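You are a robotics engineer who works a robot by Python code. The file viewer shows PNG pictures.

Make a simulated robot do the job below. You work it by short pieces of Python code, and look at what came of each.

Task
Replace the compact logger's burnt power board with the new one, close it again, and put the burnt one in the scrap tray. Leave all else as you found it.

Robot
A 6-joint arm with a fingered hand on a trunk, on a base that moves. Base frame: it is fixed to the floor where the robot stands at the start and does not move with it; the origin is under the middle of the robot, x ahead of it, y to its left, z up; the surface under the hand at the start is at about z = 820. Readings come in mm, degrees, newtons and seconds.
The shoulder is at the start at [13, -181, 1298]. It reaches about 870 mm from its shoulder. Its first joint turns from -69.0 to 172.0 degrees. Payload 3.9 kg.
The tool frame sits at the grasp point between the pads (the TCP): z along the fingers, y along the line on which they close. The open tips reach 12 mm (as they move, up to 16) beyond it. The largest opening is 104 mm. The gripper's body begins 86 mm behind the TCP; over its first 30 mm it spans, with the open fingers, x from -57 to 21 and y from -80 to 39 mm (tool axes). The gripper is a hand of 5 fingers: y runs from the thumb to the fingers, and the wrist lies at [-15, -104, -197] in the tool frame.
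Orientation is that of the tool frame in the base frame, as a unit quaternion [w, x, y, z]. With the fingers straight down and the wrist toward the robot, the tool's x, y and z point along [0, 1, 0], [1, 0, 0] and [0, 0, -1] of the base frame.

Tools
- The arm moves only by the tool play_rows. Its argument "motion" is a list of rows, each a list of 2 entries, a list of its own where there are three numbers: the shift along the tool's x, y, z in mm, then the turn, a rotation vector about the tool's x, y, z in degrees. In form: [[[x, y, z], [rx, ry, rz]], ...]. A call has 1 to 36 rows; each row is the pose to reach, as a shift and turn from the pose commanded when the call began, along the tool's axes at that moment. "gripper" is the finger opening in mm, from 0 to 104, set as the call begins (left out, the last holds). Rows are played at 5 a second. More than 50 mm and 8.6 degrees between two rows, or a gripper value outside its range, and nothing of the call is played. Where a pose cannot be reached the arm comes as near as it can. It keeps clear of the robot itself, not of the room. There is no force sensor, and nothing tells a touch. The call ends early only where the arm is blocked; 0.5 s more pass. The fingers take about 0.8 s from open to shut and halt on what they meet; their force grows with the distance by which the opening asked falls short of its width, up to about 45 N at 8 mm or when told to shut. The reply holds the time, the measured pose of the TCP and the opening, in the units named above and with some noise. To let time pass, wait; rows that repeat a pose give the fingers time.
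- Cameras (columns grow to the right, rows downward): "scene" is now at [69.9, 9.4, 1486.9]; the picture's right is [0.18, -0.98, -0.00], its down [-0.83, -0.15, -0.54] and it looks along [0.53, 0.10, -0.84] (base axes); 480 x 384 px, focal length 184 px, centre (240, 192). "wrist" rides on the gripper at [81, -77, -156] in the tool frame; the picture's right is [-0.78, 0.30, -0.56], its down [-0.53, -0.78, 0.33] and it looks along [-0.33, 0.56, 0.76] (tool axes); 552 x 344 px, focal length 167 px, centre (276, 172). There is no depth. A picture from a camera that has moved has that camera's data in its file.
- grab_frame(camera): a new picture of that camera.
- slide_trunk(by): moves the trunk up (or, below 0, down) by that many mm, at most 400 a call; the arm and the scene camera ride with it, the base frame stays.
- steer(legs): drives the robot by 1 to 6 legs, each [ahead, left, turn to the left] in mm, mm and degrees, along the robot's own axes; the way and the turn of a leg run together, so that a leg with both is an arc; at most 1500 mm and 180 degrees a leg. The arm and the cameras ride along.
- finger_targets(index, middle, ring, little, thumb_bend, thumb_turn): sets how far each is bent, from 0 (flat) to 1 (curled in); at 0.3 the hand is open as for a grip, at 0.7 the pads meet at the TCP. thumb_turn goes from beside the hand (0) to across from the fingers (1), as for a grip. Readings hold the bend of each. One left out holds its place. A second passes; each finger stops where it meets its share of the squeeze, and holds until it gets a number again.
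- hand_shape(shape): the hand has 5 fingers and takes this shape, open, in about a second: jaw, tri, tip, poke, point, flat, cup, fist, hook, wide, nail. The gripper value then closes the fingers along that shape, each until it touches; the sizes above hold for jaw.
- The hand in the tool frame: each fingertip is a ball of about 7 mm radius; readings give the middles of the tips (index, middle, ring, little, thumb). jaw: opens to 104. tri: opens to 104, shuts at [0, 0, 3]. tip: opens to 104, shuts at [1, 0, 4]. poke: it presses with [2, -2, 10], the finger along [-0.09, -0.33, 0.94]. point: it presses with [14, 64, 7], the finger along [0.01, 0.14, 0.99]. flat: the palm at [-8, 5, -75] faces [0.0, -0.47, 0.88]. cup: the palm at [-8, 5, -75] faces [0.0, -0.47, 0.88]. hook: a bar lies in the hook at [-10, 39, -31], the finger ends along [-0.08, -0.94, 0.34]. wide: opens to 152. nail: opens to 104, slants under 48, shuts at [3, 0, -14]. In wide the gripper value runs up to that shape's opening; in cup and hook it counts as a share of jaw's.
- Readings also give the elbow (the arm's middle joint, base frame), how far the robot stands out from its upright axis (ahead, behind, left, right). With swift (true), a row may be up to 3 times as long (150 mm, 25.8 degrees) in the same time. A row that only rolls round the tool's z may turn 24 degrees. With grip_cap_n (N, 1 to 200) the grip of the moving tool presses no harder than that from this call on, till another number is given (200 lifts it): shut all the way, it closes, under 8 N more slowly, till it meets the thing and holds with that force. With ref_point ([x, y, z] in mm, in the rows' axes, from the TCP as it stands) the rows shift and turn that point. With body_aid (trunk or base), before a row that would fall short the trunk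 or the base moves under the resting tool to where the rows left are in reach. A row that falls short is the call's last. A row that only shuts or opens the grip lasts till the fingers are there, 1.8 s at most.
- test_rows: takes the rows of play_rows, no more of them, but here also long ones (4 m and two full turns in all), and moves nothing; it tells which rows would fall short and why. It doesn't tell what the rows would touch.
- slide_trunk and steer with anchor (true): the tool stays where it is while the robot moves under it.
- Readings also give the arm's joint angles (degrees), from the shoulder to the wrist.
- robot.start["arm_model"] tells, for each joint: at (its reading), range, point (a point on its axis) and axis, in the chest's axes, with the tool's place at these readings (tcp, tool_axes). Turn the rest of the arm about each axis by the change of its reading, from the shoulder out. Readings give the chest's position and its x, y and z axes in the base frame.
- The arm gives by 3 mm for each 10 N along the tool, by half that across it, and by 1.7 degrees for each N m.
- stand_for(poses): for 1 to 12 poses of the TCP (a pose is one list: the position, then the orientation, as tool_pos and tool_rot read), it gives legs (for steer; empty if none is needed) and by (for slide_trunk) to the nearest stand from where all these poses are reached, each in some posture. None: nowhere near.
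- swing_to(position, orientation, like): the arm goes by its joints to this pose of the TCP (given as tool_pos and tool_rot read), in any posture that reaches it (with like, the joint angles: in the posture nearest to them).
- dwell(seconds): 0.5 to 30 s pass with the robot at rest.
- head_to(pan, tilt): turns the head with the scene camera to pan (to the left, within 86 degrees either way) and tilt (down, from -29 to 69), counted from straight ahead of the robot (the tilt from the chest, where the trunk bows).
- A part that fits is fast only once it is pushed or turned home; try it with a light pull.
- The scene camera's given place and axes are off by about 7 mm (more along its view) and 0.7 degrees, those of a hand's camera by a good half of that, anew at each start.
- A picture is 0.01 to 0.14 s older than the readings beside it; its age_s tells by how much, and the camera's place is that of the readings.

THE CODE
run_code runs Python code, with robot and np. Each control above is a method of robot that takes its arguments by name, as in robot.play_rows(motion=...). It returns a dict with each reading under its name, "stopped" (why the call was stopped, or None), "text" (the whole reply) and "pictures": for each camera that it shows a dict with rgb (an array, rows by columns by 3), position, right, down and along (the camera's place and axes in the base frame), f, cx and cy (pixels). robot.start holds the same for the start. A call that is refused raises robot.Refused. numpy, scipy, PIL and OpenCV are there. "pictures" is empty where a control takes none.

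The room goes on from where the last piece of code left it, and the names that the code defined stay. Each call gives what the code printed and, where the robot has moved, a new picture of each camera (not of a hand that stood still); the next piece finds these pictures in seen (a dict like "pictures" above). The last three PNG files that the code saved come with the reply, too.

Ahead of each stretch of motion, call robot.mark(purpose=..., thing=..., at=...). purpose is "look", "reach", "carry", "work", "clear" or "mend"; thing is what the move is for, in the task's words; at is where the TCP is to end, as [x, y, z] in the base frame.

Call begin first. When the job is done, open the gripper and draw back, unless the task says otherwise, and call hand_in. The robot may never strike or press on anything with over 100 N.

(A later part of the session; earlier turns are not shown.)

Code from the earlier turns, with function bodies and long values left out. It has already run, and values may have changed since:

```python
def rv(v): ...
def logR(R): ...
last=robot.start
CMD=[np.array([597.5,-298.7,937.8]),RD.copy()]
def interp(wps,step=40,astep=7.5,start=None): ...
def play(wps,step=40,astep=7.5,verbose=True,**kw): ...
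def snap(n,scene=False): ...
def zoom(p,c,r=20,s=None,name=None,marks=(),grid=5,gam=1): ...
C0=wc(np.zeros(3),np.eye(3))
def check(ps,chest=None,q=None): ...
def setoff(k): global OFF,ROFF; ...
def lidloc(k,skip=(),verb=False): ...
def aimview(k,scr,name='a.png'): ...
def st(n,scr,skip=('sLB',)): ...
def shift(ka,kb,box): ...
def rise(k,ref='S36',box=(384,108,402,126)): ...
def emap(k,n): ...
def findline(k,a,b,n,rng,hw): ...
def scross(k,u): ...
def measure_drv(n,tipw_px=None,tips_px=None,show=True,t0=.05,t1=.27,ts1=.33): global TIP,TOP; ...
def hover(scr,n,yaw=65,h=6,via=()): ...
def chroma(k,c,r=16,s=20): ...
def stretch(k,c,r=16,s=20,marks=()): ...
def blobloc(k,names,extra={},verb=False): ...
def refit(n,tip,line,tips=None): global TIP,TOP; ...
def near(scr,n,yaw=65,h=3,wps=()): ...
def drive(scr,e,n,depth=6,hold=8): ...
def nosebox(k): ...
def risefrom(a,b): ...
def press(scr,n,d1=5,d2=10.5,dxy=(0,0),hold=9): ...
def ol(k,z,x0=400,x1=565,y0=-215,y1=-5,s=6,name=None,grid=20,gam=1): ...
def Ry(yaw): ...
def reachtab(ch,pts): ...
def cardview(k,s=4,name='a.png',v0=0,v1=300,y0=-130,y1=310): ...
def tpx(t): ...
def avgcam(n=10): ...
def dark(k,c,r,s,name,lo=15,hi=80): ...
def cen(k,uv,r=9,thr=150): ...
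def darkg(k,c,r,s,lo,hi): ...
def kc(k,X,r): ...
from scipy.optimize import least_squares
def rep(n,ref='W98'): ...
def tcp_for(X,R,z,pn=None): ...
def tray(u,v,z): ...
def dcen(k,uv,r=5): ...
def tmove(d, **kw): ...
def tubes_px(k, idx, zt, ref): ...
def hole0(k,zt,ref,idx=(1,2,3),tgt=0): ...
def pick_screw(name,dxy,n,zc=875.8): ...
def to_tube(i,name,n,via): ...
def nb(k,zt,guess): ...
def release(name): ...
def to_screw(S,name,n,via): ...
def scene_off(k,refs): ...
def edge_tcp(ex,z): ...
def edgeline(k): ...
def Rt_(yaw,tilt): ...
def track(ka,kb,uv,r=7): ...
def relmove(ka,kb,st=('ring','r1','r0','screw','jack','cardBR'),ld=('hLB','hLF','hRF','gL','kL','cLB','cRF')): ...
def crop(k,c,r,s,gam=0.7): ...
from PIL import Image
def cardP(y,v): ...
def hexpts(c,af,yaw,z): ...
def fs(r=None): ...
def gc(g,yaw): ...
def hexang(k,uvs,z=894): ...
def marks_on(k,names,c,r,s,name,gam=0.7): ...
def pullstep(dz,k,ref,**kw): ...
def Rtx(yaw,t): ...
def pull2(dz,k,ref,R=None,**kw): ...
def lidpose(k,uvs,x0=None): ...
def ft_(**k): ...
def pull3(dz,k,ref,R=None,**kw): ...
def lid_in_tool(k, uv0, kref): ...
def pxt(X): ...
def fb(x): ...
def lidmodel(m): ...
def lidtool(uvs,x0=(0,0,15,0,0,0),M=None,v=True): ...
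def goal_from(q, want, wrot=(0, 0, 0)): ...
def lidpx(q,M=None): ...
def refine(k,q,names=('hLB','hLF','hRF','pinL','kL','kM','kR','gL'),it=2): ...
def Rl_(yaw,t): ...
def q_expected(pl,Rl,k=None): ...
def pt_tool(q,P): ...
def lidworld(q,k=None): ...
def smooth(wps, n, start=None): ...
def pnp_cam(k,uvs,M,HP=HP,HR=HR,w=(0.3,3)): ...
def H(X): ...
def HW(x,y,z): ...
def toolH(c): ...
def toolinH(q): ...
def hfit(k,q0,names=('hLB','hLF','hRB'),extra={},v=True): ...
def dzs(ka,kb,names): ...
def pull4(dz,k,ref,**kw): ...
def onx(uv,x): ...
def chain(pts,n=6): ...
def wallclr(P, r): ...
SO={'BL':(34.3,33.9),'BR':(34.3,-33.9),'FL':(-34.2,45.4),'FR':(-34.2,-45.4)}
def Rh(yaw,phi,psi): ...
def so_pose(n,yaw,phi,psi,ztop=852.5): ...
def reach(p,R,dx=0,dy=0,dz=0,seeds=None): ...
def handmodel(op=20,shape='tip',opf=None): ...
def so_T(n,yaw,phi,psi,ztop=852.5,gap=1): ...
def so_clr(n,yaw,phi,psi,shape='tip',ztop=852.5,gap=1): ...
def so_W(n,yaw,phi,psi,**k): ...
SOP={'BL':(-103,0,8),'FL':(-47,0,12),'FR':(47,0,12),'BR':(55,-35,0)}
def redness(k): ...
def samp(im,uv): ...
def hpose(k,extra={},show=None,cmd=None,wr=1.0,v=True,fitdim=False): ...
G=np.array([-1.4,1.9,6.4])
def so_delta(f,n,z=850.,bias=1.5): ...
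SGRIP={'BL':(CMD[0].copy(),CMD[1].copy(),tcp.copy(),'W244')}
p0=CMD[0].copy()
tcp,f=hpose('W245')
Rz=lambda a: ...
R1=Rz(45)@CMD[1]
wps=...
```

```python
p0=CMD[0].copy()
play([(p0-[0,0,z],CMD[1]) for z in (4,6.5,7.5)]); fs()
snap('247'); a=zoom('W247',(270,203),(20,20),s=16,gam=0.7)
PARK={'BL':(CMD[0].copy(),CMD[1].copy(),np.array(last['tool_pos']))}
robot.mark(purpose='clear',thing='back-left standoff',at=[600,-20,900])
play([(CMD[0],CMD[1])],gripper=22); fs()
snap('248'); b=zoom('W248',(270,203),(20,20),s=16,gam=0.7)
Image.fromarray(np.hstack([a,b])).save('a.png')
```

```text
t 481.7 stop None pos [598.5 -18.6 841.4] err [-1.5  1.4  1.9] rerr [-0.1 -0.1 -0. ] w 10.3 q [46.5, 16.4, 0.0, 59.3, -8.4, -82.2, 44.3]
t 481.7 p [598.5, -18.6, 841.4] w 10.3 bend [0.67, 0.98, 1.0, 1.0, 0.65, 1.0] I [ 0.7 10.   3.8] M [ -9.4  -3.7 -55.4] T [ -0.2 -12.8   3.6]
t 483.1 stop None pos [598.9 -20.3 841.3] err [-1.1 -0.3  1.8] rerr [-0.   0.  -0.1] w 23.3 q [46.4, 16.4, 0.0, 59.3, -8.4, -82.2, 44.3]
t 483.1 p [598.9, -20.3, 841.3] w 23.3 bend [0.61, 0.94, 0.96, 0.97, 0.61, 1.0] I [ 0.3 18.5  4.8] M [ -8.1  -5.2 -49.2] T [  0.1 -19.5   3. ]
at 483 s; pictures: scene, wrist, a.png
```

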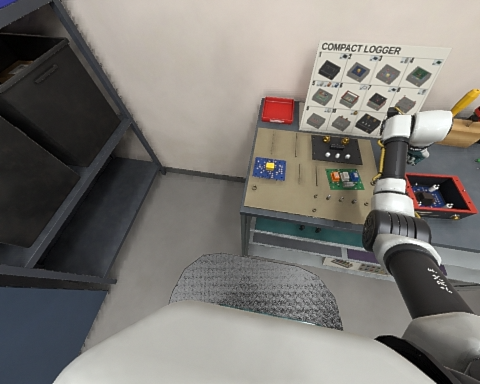

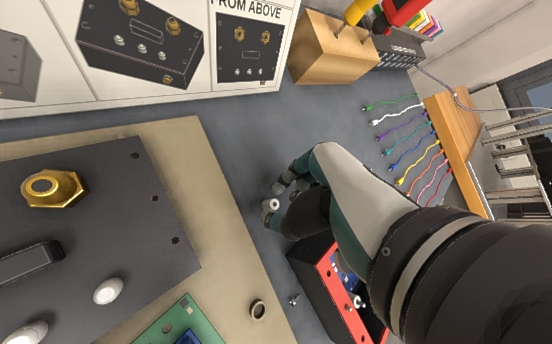

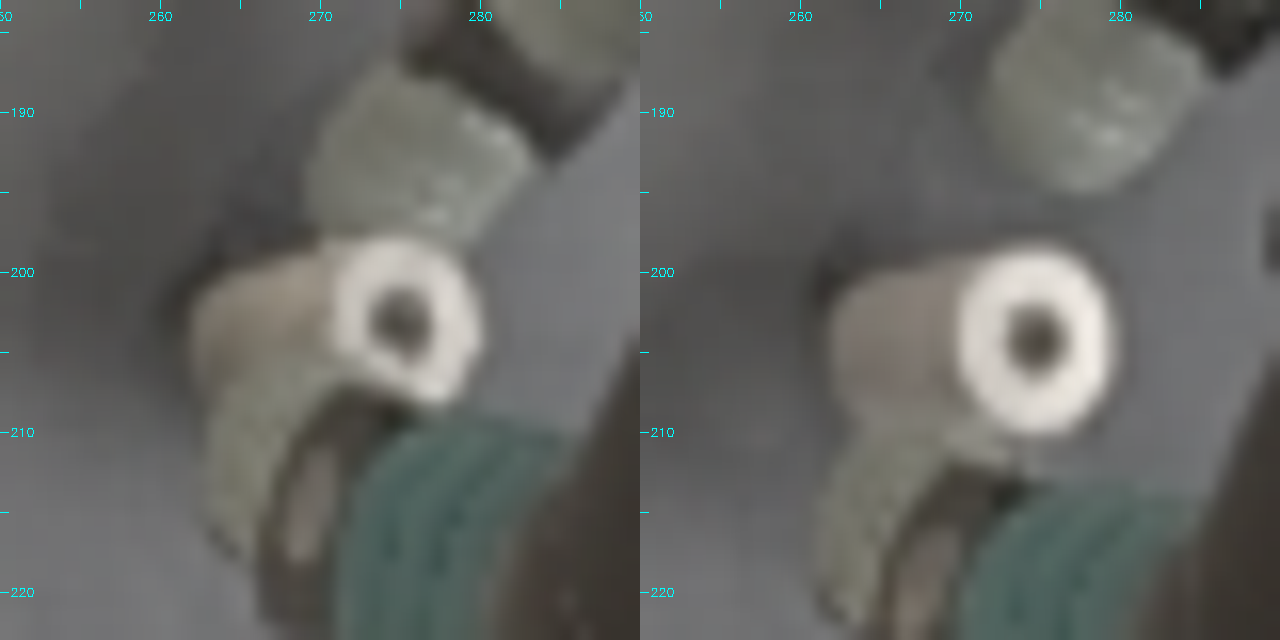

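```python
p,R=so_W('FL',*SOP['FL']); print(p)
robot.mark(purpose='reach',thing='front-left standoff',at=[float(v) for v in p])
p0,R0=CMD[0].copy(),CMD[1].copy()
wps=[(p0+[0,0,30],R0),(p0+[-8,-2,58],R0),(np.array([555,-32,910.]),R0@rv(logR(R0.T@R)*.35)),(p+[25,5,55],R),(p+[0,0,38],R)]
print(check(interp(wps)))
play(smooth(wps,12),gripper=None) if False else play(smooth(wps,12)); fs()
snap('249'); tcp,f=hpose('W249',show='a.png'); print(so_delta(f,'FL'))
```

```text
[436.77 -68.53 851.61]
(0.0, 14.1, [14, 49, 104, 32, -95, 50], (47, 'logger', 13))
t 486.0 stop None pos [434.9 -67.1 892.3] err [-1.9  1.4  2.7] rerr [-0.2 -0.1 -0. ] w 23.4 q [13.7, 49.7, 0.0, 106.4, 32.3, -95.4, 51.1]
t 486.0 p [434.9, -67.1, 892.3] w 23.4 bend [0.61, 0.93, 0.95, 0.96, 0.61, 1.0] I [ 0.3 18.5  4.8] M [ -8.4  -3.6 -48.1] T [  0.1 -19.5   3. ]
W249 TCP in housing [-34.7  43.9 892.7] cmd [-32.5  43.6 889.6] rot [0.1 0.1 0. ] med res 0.13 92 ['hLB', 'hLF', 'hRB'] 
a.png origin 190 125 scale 7
[  1.93   2.   -36.38]
at 486 s; pictures: scene, wrist, a.png
```

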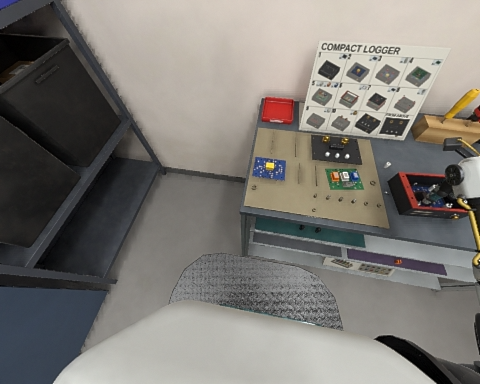

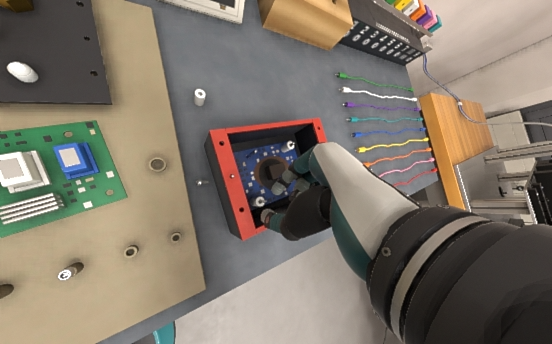

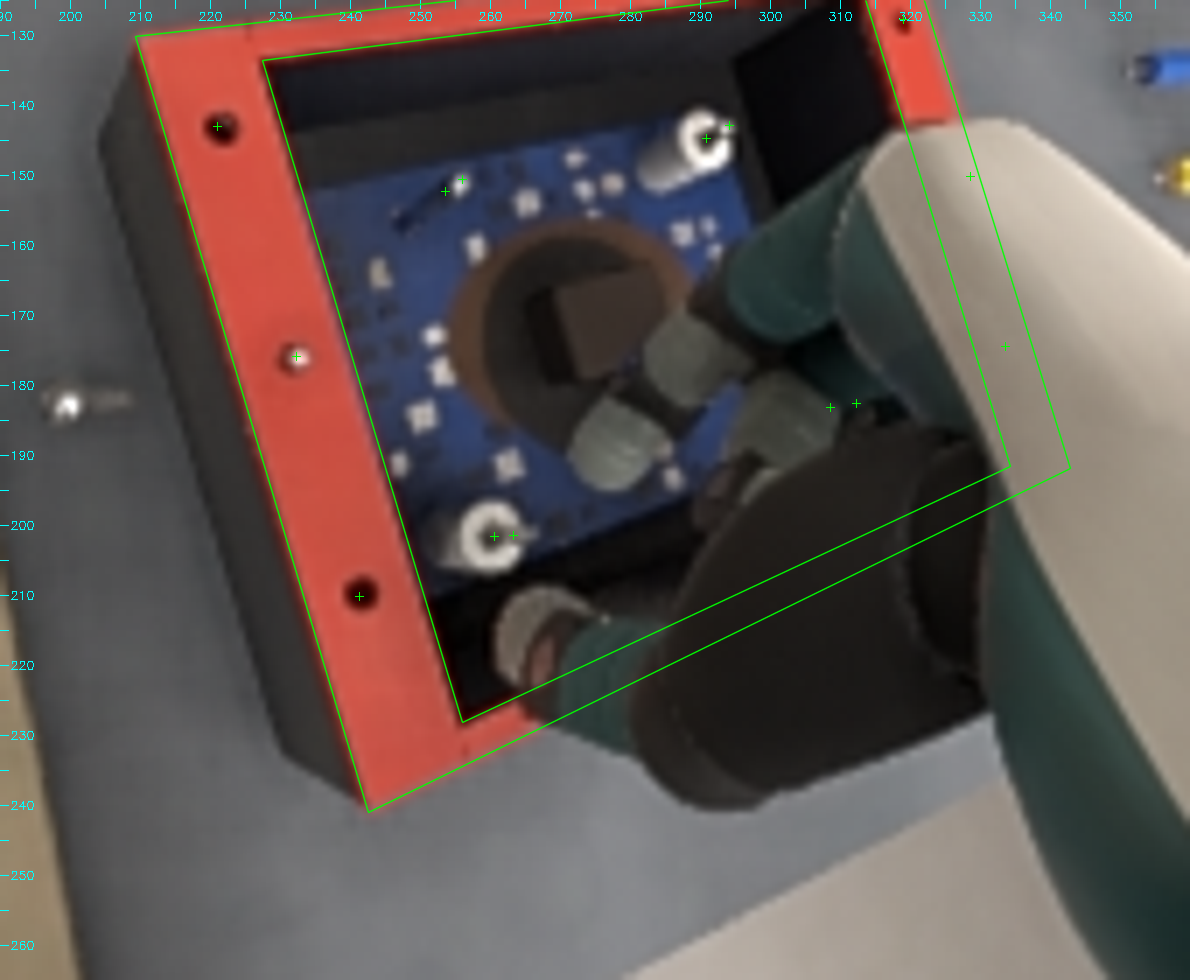

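```python
d=so_delta(f,'FL',z=849.5,bias=1.0); tgt=CMD[0]+d
play(smooth([(tgt+[0,0,24],CMD[1]),(tgt,CMD[1])],7),gripper=18); fs()
snap('250'); tcp,f=hpose('W250',show='a.png'); print(so_delta(f,'FL',z=849.5,bias=1.0))
zoom('W250',(273,208),(30,30),name='b.png',gam=0.7)
```

```text
t 487.7 stop None pos [436.7 -66.  853.2] err [-1.6  0.2  0.4] rerr [-0.2 -0.1 -0. ] w 16.5 q [12.4, 45.0, 0.0, 102.6, 27.4, -91.6, 48.6]
t 487.7 p [436.7, -66.0, 853.2] w 16.5 bend [0.62, 0.93, 0.95, 0.96, 0.63, 1.0] I [ 1.1 16.4  3.9] M [ -8.4  -3.6 -48.1] T [ -0.7 -17.3   3.5]
W250 TCP in housing [-31.5  45.  855.1] cmd [-30.8  45.8 852.8] rot [-0.   0.2 -0.1] med res 0.2 99 ['hLB', 'hLF', 'hRB'] 
a.png origin 190 125 scale 7
[-1.42  0.9   0.9 ]
b.png origin 243 178 scale 16
at 488 s; pictures: scene, wrist, a.png, b.png
```

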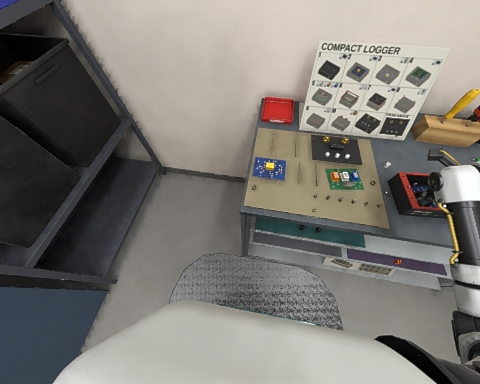

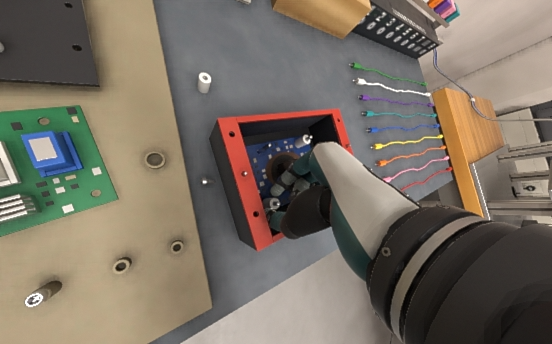

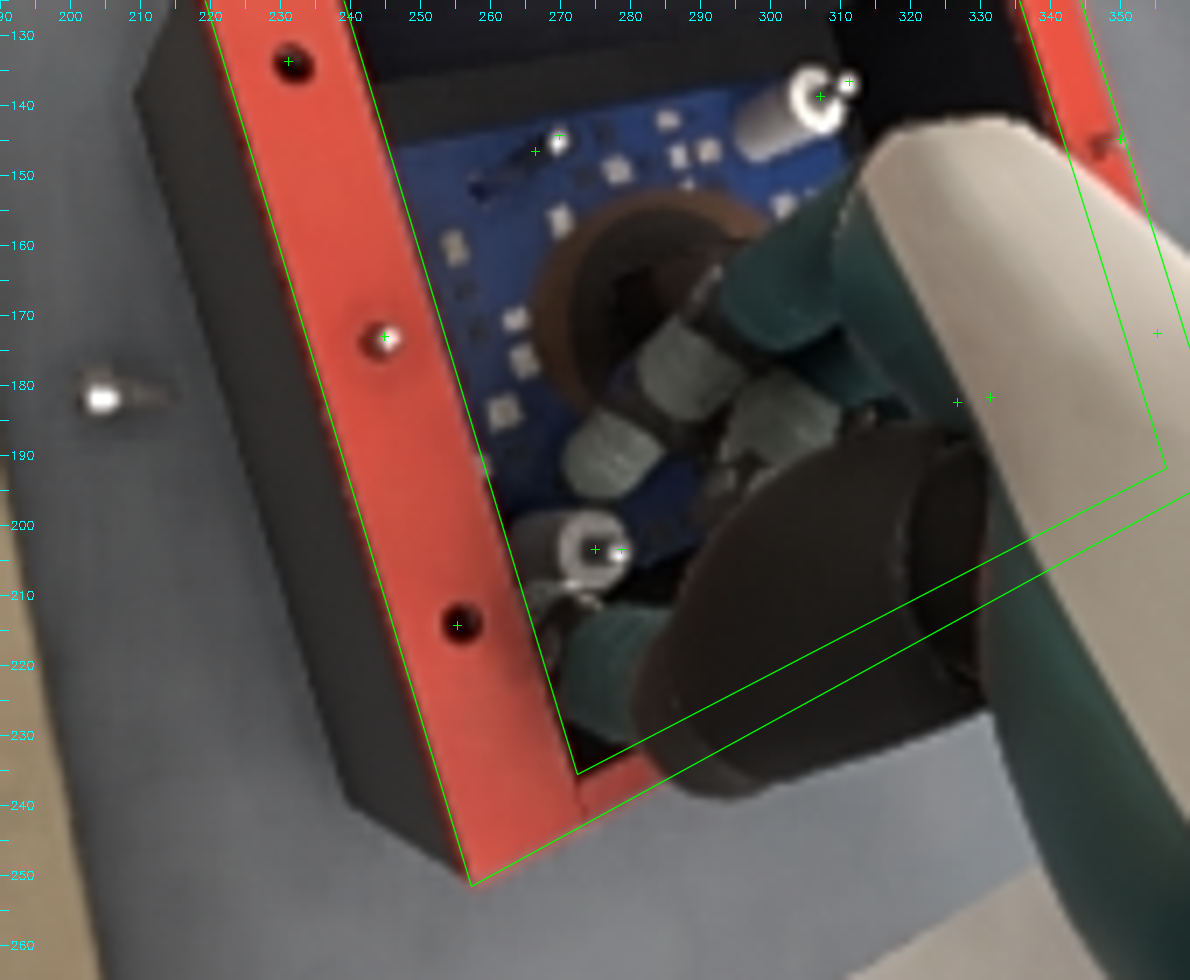

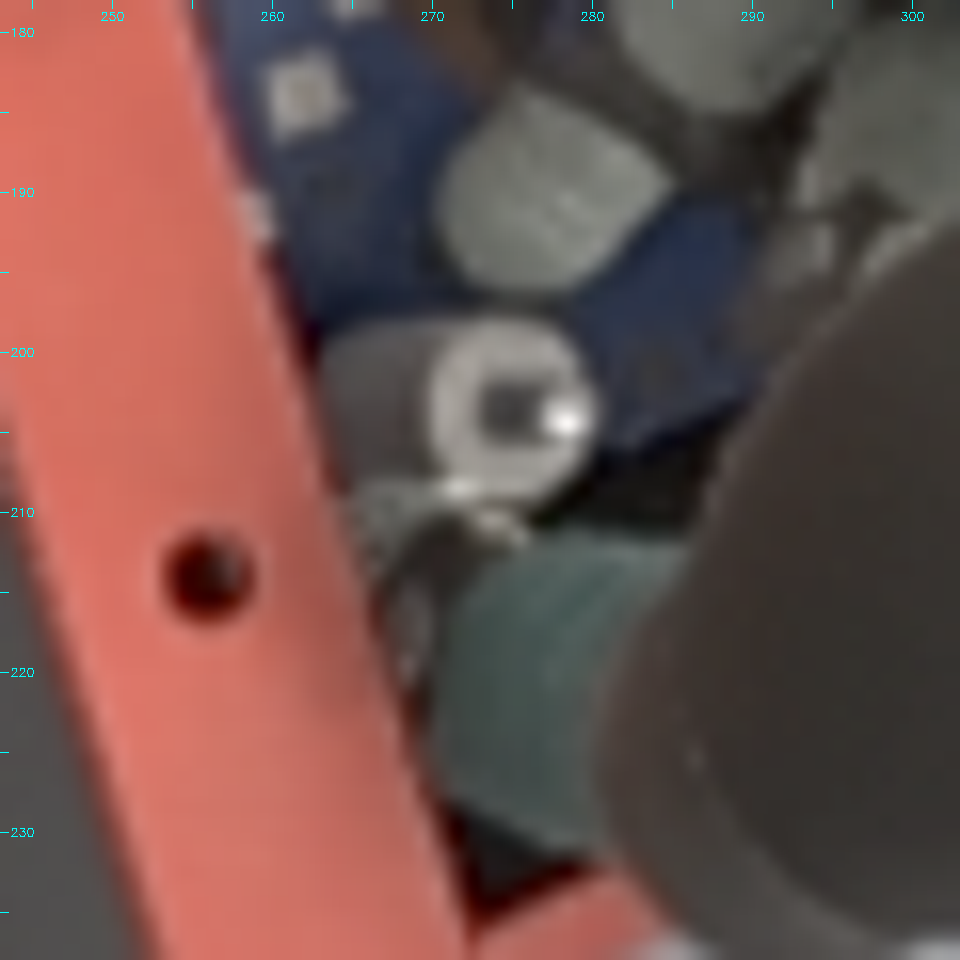

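```python
play([(CMD[0],CMD[1])],gripper=0,grip_cap_n=4); fs()
snap('251'); tcp,f=hpose('W251'); a=zoom('W251',(270,203),(20,20),s=16,gam=0.7)
SGRIP['FL']=(CMD[0].copy(),CMD[1].copy(),tcp.copy(),'W251')
if last['width']>8:
    robot.mark(purpose='carry',thing='front-left standoff',at=[600,-75,840])
    p0=CMD[0].copy()
    play([(p0+[0,0,z],CMD[1]) for z in (2,6,12,20,28,36,43,48)]); fs()
    snap('252'); tcp,f=hpose('W252'); b=zoom('W252',(270,203),(20,20),s=16,gam=0.7)
    Image.fromarray(np.hstack([a,b])).save('a.png')
```

```text
t 488.7 stop None pos [437.  -66.1 853.4] err [-1.3  0.1  0.6] rerr [-0.2 -0.1 -0. ] w 8.8 q [12.5, 45.0, 0.0, 102.6, 27.3, -91.6, 48.5]
t 488.7 p [437.0, -66.1, 853.4] w 8.8 bend [0.67, 0.95, 0.97, 0.98, 0.66, 1.0] I [ 1.6 10.3  3.5] M [ -8.2  -4.  -50.1] T [ -0.7 -13.    2.7]
W251 TCP in housing [-31.5  44.8 854.9] cmd [-30.8  45.8 852.8] rot [-0.1  0.3 -0.1] med res 0.21 99 ['hLB', 'hLF', 'hRB'] 
t 490.7 stop None pos [436.2 -66.2 902.6] err [-2.1 -0.   1.8] rerr [-0.2 -0.1 -0. ] w 5.3 q [15.1, 49.9, 0.0, 106.8, 32.7, -97.1, 51.0]
t 490.7 p [436.2, -66.2, 902.6] w 5.3 bend [0.65, 0.97, 0.99, 0.99, 0.67, 1.0] I [ 1.  11.   5.6] M [ -7.9  -4.1 -53.1] T [  0.7 -13.1   2.5]
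W252 TCP in housing [-31.8  44.7 902.8] cmd [-30.8  45.8 900.8] rot [0.2 0.1 0. ] med res 0.11 94 ['hLB', 'hLF', 'hRB']
at 491 s; pictures: scene, wrist, a.png
```

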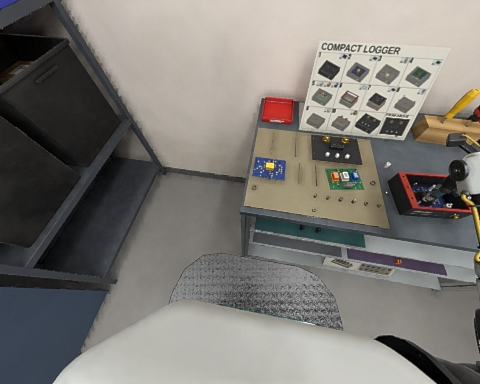

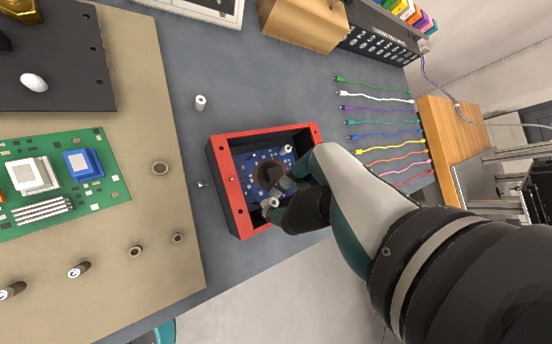

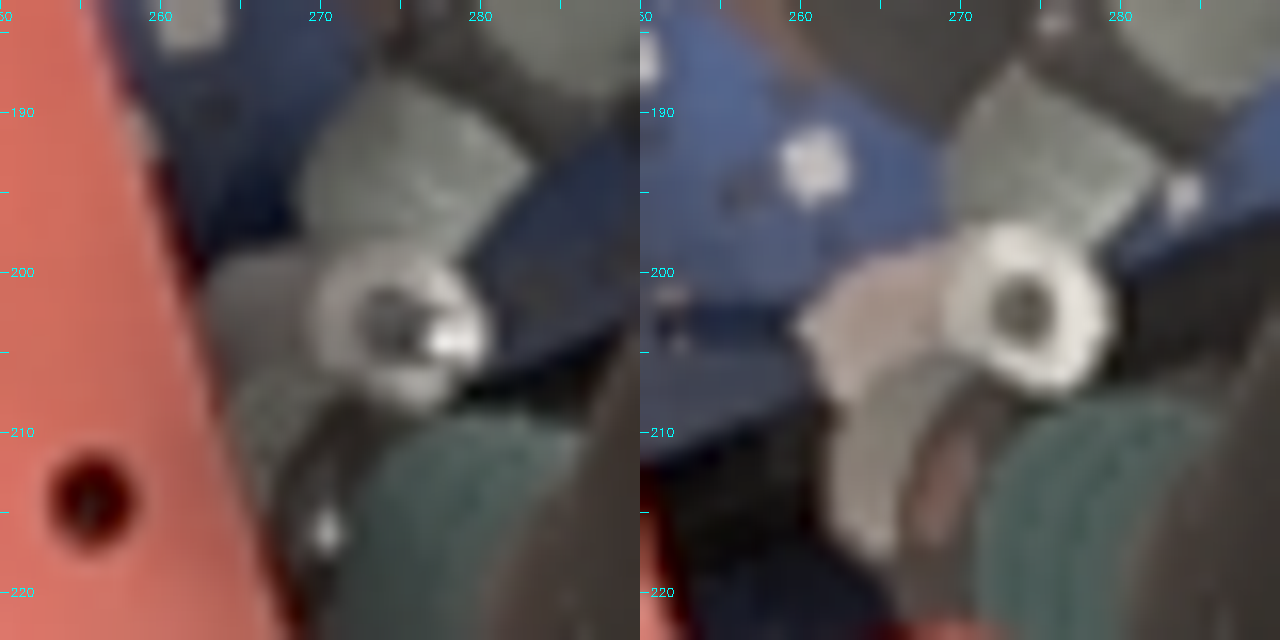

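```python
p0,R0=CMD[0].copy(),CMD[1].copy(); R1=Rh(-45,0,4)
def slerp(Ra,Rb,s): return Ra@rv(logR(Ra.T@Rb)*s)
wps=[(p0+[8,0,14],R0),(np.array([560,-73,916.]),slerp(R0,R1,.8)),(np.array([597,-75,895.]),R1),(np.array([600,-75,846.]),R1)]
print(check(interp(wps)))
play(smooth(wps,13)); fs()
snap('253'); b=zoom('W253',(270,203),(20,20),s=16,gam=0.7)
def sleeve(top,R,r=6.1,L=22):
    # outline of an upright sleeve whose top centre is at tool point 'top', hand orientation R
    dn=R.T@np.array([0,0,-1.]); a=R.T@np.array([1.,0,0]); b=np.cross(dn,a); th=np.linspace(0,2*np.pi,30)
    c=r*(np.outer(np.cos(th),a)+np.outer(np.sin(th),b))
    return [pxt(top+c),pxt(top+dn*L+c)]
def onzt(uv,z):
    d=C0['along']+(uv[0]-276)/C0['f']*C0['right']+(uv[1]-172)/C0['f']*C0['down']
    return C0['position']+d*(z-C0['position'][2])/d[2]
a=zoom('W253',(270,203),(20,20),s=16,gam=0.7,marks=sleeve(onzt((274,202.3),2.),CMD[1]))
Image.fromarray(np.hstack([a,b])).save('a.png')
```

```text
(0.0, 15.4, [47, 22, 56, -2, -73, 34], (25, 'logger', 13))
t 493.8 stop None pos [599.  -75.2 847.8] err [-1.  -0.2  1.8] rerr [-0.1  0.3  0.1] w 5.0 q [45.9, 22.5, 0.0, 58.3, -1.4, -74.8, 33.8]
t 493.8 p [599.0, -75.2, 847.8] w 5.0 bend [0.65, 0.97, 0.99, 0.99, 0.67, 1.0] I [ 1.  11.   5.6] M [ -7.9  -2.9 -53.6] T [  0.7 -13.1   2.5]
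at 494 s; pictures: scene, wrist, a.png
```

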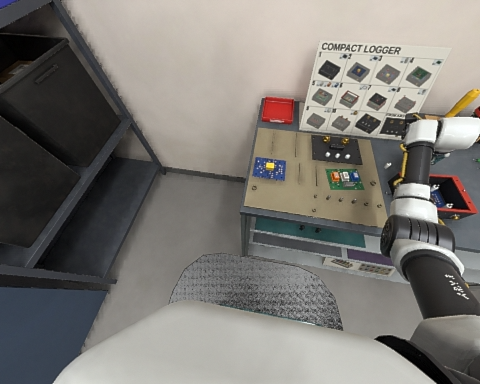

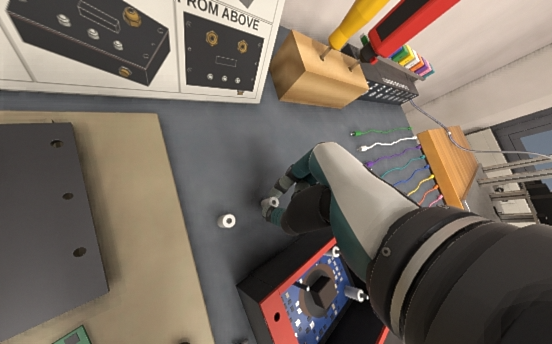

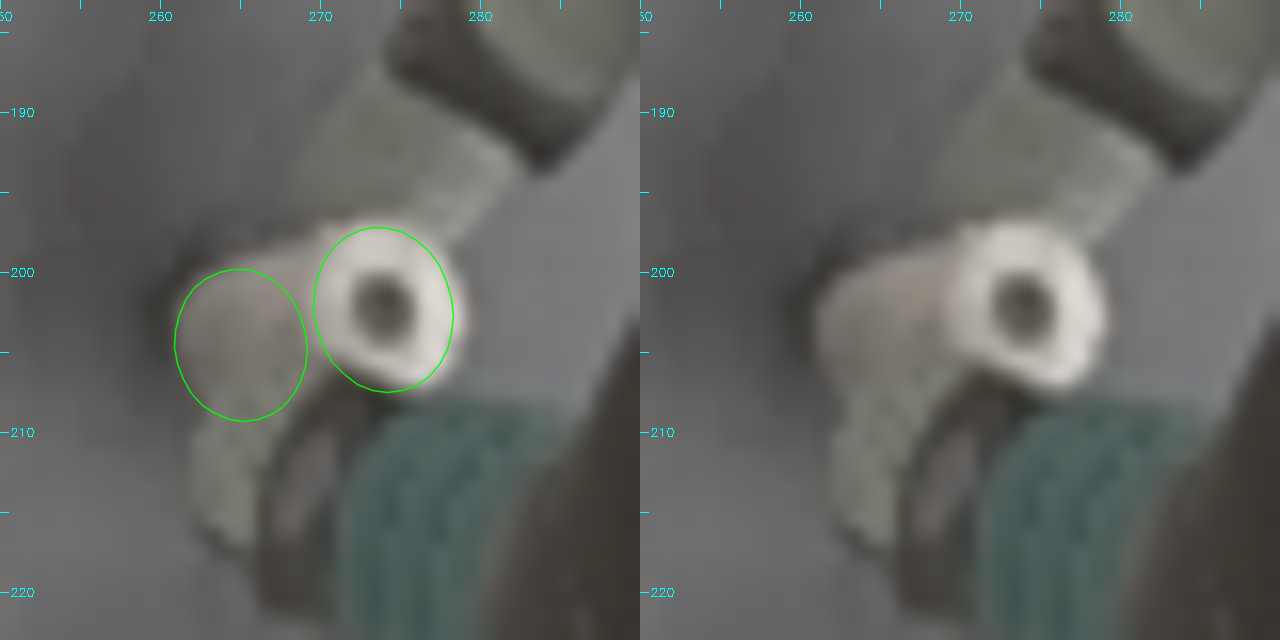

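```python
p0=CMD[0].copy()
play([(p0-[0,0,z],CMD[1]) for z in (3.5,5.5,6.3)]); fs()
PARK['FL']=(CMD[0].copy(),CMD[1].copy(),np.array(last['tool_pos']))
robot.mark(purpose='clear',thing='front-left standoff',at=[600,-75,900])
play([(CMD[0],CMD[1])],gripper=18); fs()
snap('254'); zoom('W254',(270,203),(20,20),s=16,gam=0.7,name='b.png')
p,R=so_W('FR',*SOP['FR']); print(p)
p0,R0=CMD[0].copy(),CMD[1].copy()
wps=[(p0+[0,0,28],R0),(p0+[-8,-2,58],slerp(R0,R,.06)),(np.array([550,-95,912.]),slerp(R0,R,.35)),(p+[25,15,55],slerp(R0,R,.92)),(p+[0,0,38],R)]
print(check(interp(wps)))
ps=smooth(wps,18); print(max(np.linalg.norm(logR(a[1].T@b[1])) for a,b in zip(ps[:-1],ps[1:])))
```

```text
t 494.6 stop None pos [599.6 -73.8 842.6] err [-0.4  1.2  2.9] rerr [-0.1  0.2 -0. ] w 5.0 q [45.6, 22.4, 0.0, 57.8, -1.5, -74.0, 34.0]
t 494.6 p [599.6, -73.8, 842.6] w 5.0 bend [0.65, 0.97, 0.99, 0.99, 0.67, 1.0] I [ 1.  11.   5.6] M [ -7.9  -2.9 -53.6] T [  0.7 -13.1   2.5]
t 496.0 stop None pos [598.3 -75.  841.6] err [-1.7  0.   1.9] rerr [0.  0.2 0.1] w 15.3 q [45.6, 22.4, 0.0, 57.7, -1.5, -74.0, 34.0]
t 496.0 p [598.3, -75.0, 841.6] w 15.3 bend [0.61, 0.94, 0.96, 0.96, 0.64, 1.0] I [-0.7 15.8  5.4] M [ -8.7  -2.8 -48.6] T [ -0.4 -17.1   3.2]
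b.png origin 250 183 scale 16
[ 443.77 -155.48  851.61]
(0.0, 15.3, [42, 51, 61, 64, -100, -69], (44, 'logger', 13))
8.951939125403172
at 496 s; pictures: scene, wrist, b.png
```

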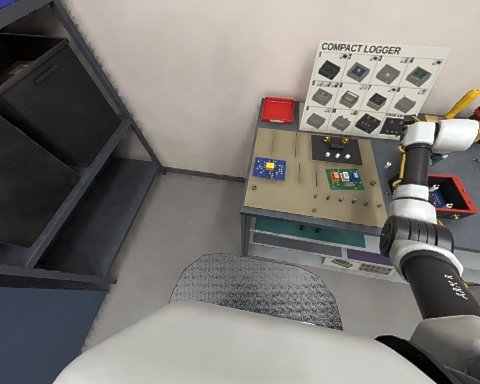

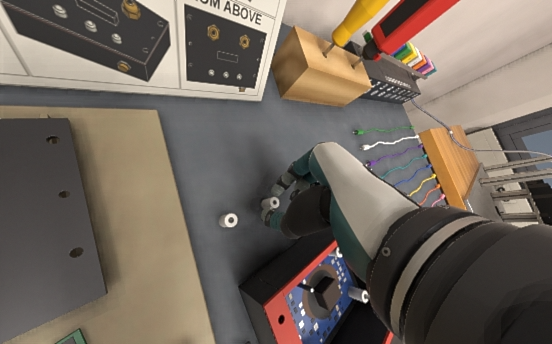

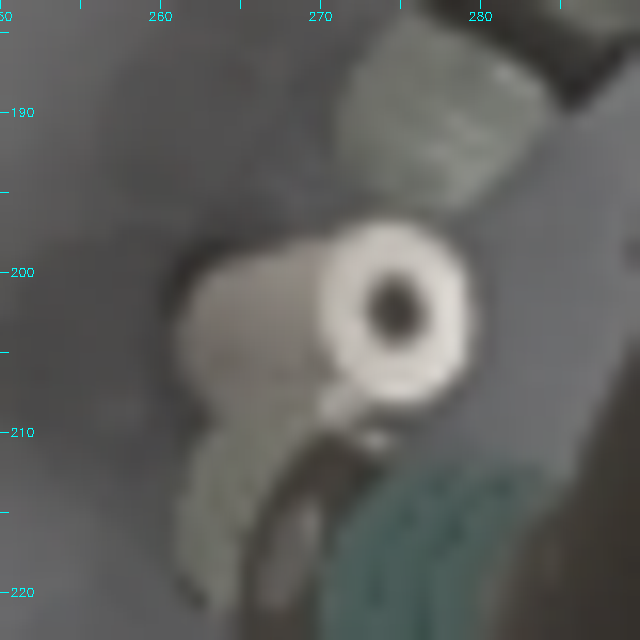

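```python
robot.mark(purpose='reach',thing='front-right standoff',at=[float(v) for v in p])
play(smooth(wps,20),astep=8.4); fs()
snap('255'); tcp,f=hpose('W255',show='a.png'); print(so_delta(f,'FR',z=849.5,bias=0.5))
```

```text
t 500.5 stop None pos [ 442.6 -156.1  890.1] err [-1.2 -0.6  0.5] rerr [-0.  -0.3  0.1] w 15.3 q [39.1, 52.6, 0.0, 64.4, 66.8, -99.0, -66.7]
t 500.5 p [442.6, -156.1, 890.1] w 15.3 bend [0.62, 0.93, 0.95, 0.96, 0.64, 1.0] I [-0.7 15.8  5.4] M [ -7.4  -3.2 -46.7] T [ -0.4 -17.1   3.2]
W255 TCP in housing [-32.9 -44.7 889.1] cmd [-32.5 -43.6 889.6] rot [-0.9  0.1 -0.3] med res 0.14 98 ['hLB', 'hLF'] 
a.png origin 190 125 scale 7
[ -2.37  -0.59 -33.04]
at 501 s; pictures: scene, wrist, a.png
```

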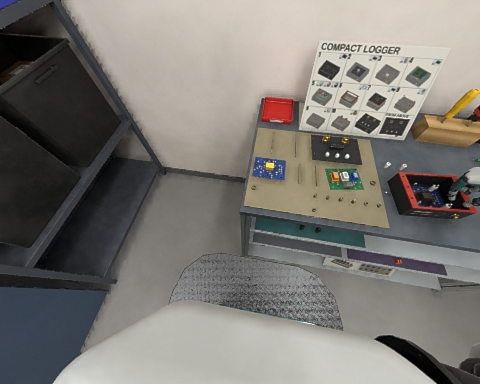

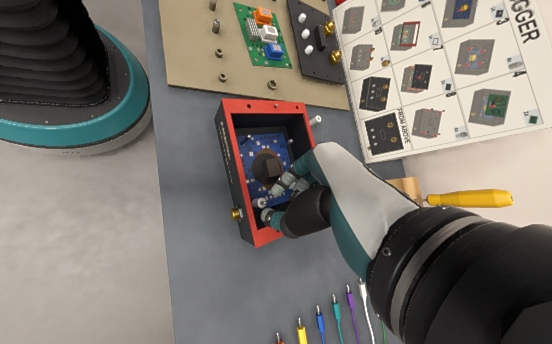

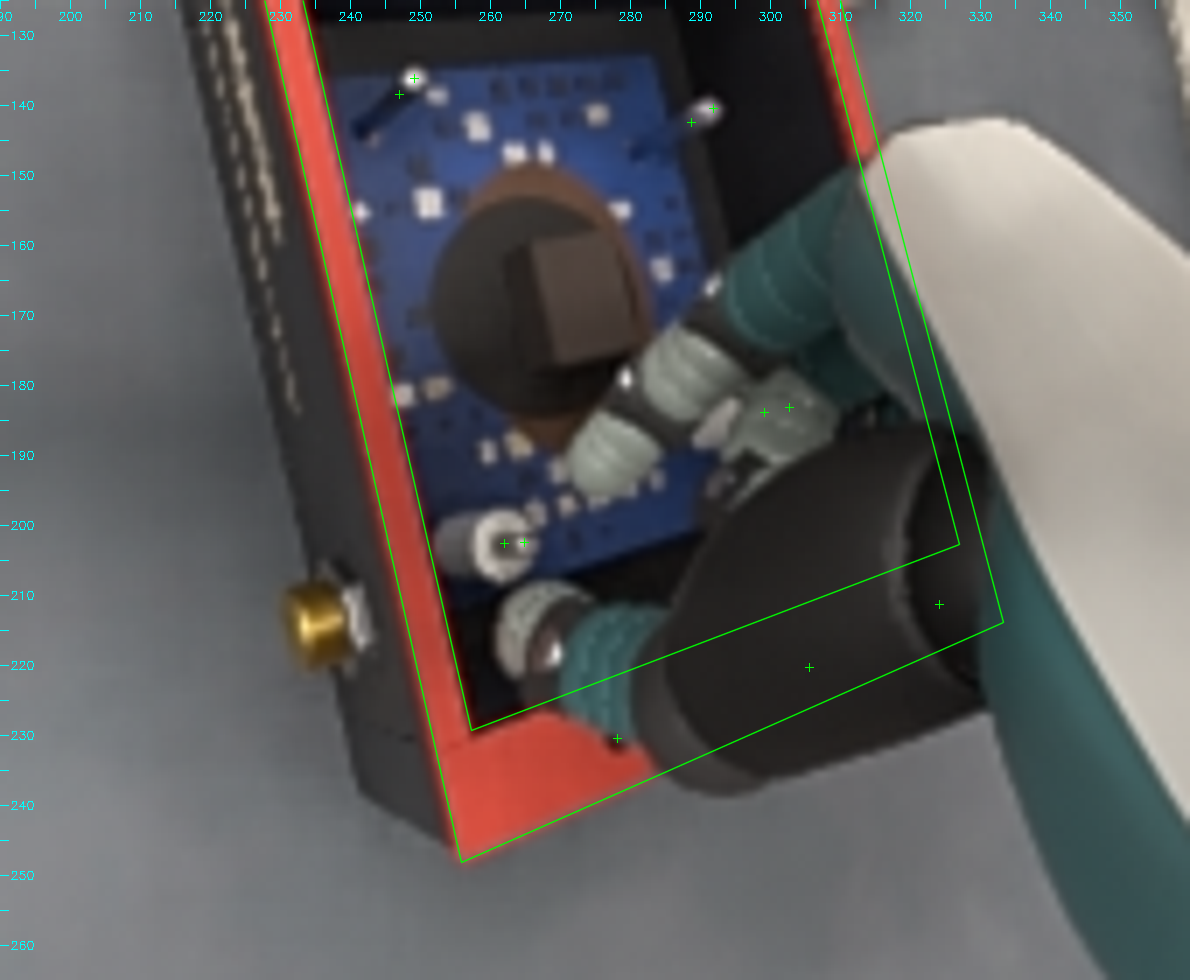

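```python
def so_delta2(f,tcp,n,z=849.5,bias=0.5,w=0.75):
    X=f(np.array([*SO[n],z-879]))[0]; dz=w*((last['tool_pos'][2]+1.7)-tcp[2])
    r=X-C0['position']; X=X+r*dz/(-(CMD[1]@r)[2])
    return CMD[1]@(X-G+[0,bias,0])
d=so_delta2(f,tcp,'FR'); print(d); tgt=CMD[0]+d
play(smooth([(tgt+[0,0,24],CMD[1]),(tgt,CMD[1])],7)); fs()
snap('256'); tcp,f=hpose('W256'); print(so_delta2(f,tcp,'FR'))
zoom('W256',(273,208),(30,30),name='b.png',gam=0.7)
```

```text
[ -1.5   -0.76 -35.06]
t 502.5 stop None pos [ 442.  -156.9  855.1] err [-0.3 -0.7  0.6] rerr [-0. -0.  0.] w 15.2 q [37.5, 50.8, 0.0, 61.2, 65.4, -95.7, -69.8]
t 502.5 p [442.0, -156.9, 855.1] w 15.2 bend [0.62, 0.93, 0.95, 0.96, 0.64, 1.0] I [-0.7 15.8  5.4] M [ -7.4  -3.2 -46.7] T [ -0.6 -16.3   2.5]
W256 TCP in housing [-34.  -44.9 854.7] cmd [-34.1 -44.2 854.5] rot [-1.5 -0.2 -0.8] med res 0.18 101 ['hLB', 'hLF'] 
[-0.43  0.03 -0.21]
b.png origin 243 178 scale 16
at 503 s; pictures: scene, wrist, b.png
```

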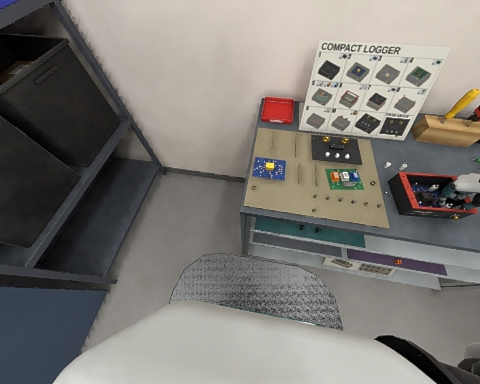

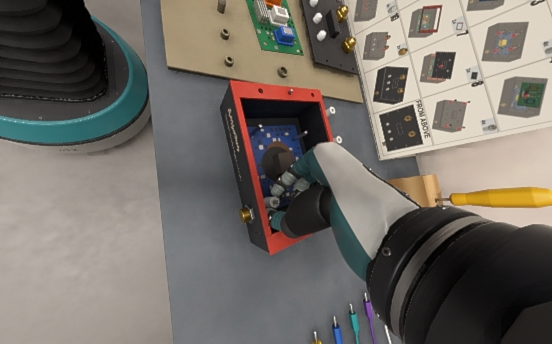

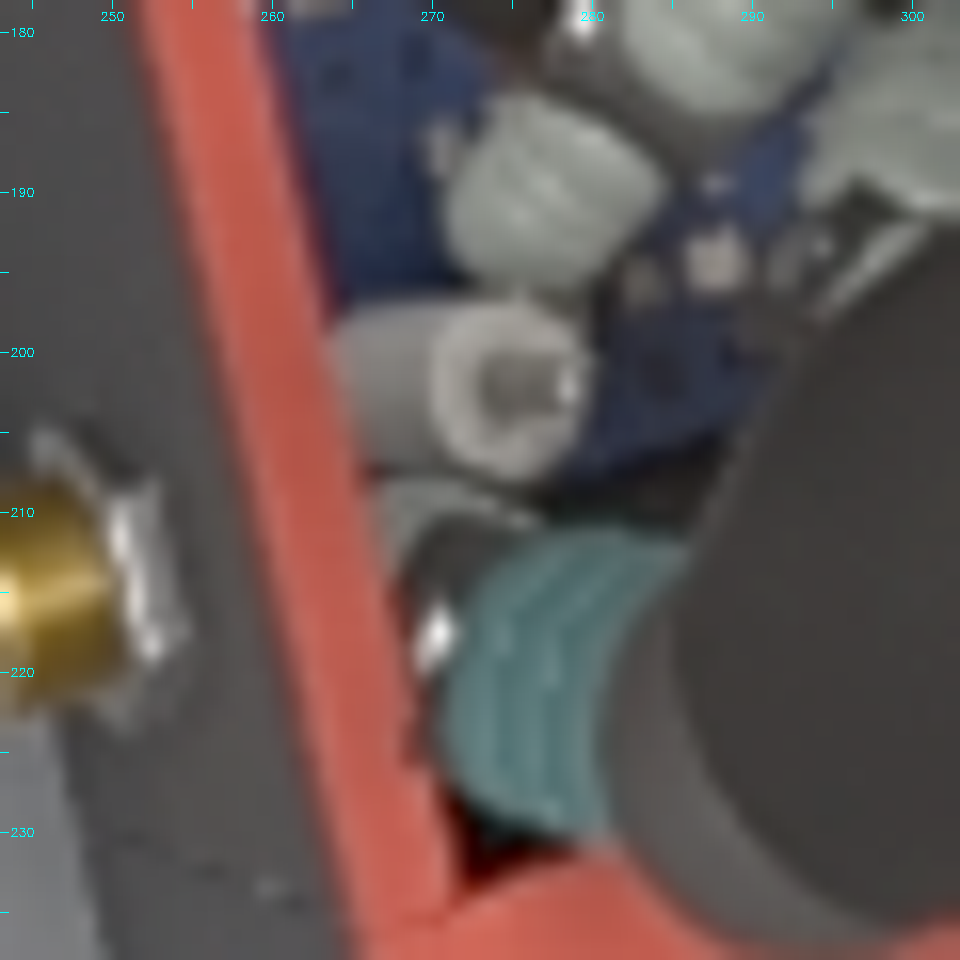

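```python
play([(CMD[0]+[0,0,-0.7],CMD[1])],gripper=0,grip_cap_n=4); fs()
snap('257'); tcp,f=hpose('W257'); a=zoom('W257',(270,203),(20,20),s=16,gam=0.7)
ft=np.array(last['fingertips'])
if ft[0,1]-ft[4,1]>20:
    robot.mark(purpose='carry',thing='front-right standoff',at=[600,-125,840])
    p0=CMD[0].copy()
    play([(p0+[0,0,z],CMD[1]) for z in (2,6,12,20,28,36,43,48)]); fs()
    snap('258'); tcp,f=hpose('W258'); b=zoom('W258',(270,203),(20,20),s=16,gam=0.7,marks=sleeve(onzt((274,202.3),2.),Rh(0,0,4)))
    Image.fromarray(np.hstack([a,b])).save('a.png')
```

```text
t 503.7 stop None pos [ 441.5 -154.4  854.8] err [-0.8  1.8  1. ] rerr [ 0.2 -0.3  0. ] w 6.9 q [37.2, 50.9, 0.0, 61.3, 65.7, -95.4, -69.7]
t 503.7 p [441.5, -154.4, 854.8] w 6.9 bend [0.66, 0.96, 0.98, 0.99, 0.66, 1.0] I [ 0.8 11.1  5. ] M [ -8.4  -4.1 -51.4] T [ -0.5 -11.7   2.9]
W257 TCP in housing [-34.4 -44.4 853.4] cmd [-34.1 -44.2 853.8] rot [-1.7 -0.1 -0.7] med res 0.19 103 ['hLB', 'hLF'] 
t 506.6 stop None pos [ 440.7 -156.   903.5] err [-1.6  0.2  1.7] rerr [ 0.1 -0.3 -0.1] w 0.0 q [39.1, 53.7, 0.0, 66.2, 68.1, -100.2, -65.2]
t 506.6 p [440.7, -156.0, 903.5] w 0.0 bend [0.69, 0.98, 0.99, 1.0, 0.7, 1.0] I [2.9 3.  3.6] M [ -8.7  -3.6 -53.9] T [-0.1 -8.7  4.4]
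W258 TCP in housing [-35.1 -44.7 902.7] cmd [-34.1 -44.2 901.8] rot [-0.7  0.1 -0.1] med res 0.14 106 ['hLB', 'hLF', 'hRF']
at 507 s; pictures: scene, wrist, a.png
```

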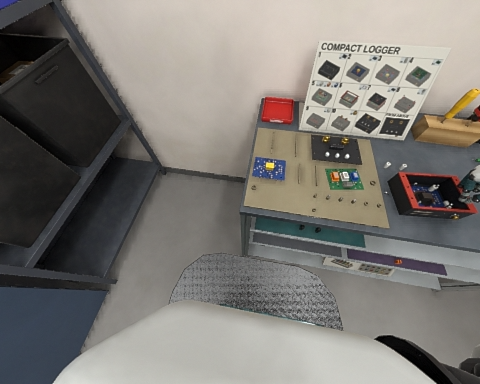

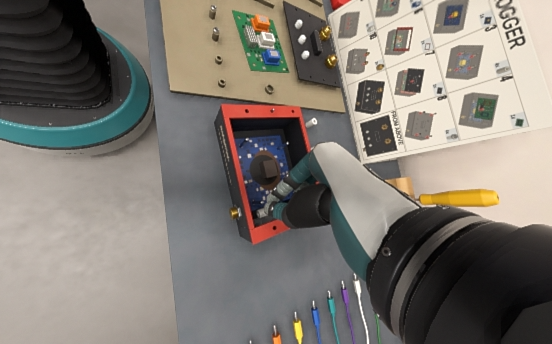

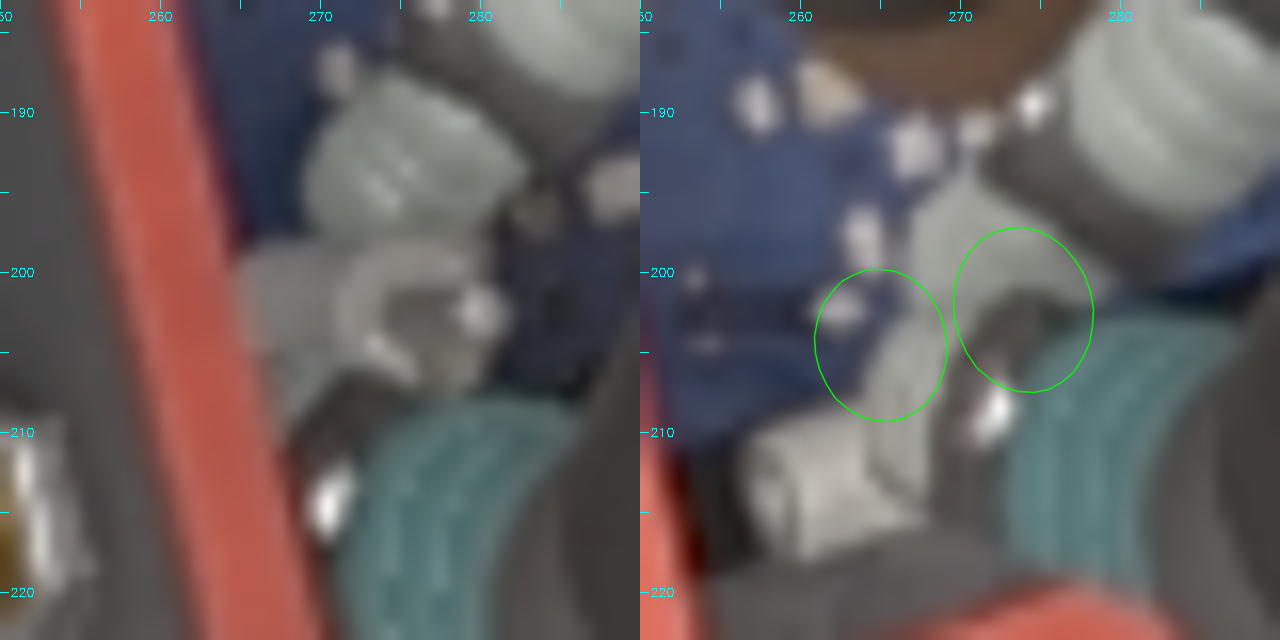

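```python
snap('259',True); tcp,f=hpose('W259')
brd=np.array([(45,57.5,-46),(45,-57.5,-46),(-45,-57.5,-46),(-45,57.5,-46),(45,57.5,-46)],float)
zoom('W259',(268,205),(36,30),name='a.png',gam=0.7,marks=[pxt(f(brd))])
zoom('W259',(268,205),(36,30),name='b.png',gam=0.7)
def inH(f,uv,z):
    s=least_squares(lambda x:pxt(f(np.array([x[0],x[1],z-879])))[0]-uv,[0,0]); return np.round(np.r_[s.x,z],1)
for z in (830,839): print(inH(f,(258.5,214),z),inH(f,(268,212),z))
zoom('S259',(435,195),(45,30),name='c.png')
```

```text
W259 TCP in housing [-35.  -44.1 902.9] cmd [-34.1 -44.2 901.8] rot [-0.5  0.2 -0.1] med res 0.14 108 ['hLB', 'hLF', 'hRF'] 
a.png origin 232 175 scale 16
b.png origin 232 175 scale 16
[-29.6 -64.4 830. ] [-13.  -66.2 830. ]
[-33.2 -62.9 839. ] [-17.1 -64.7 839. ]
c.png origin 390 165 scale 15
at 508 s; pictures: a.png, b.png, c.png
```

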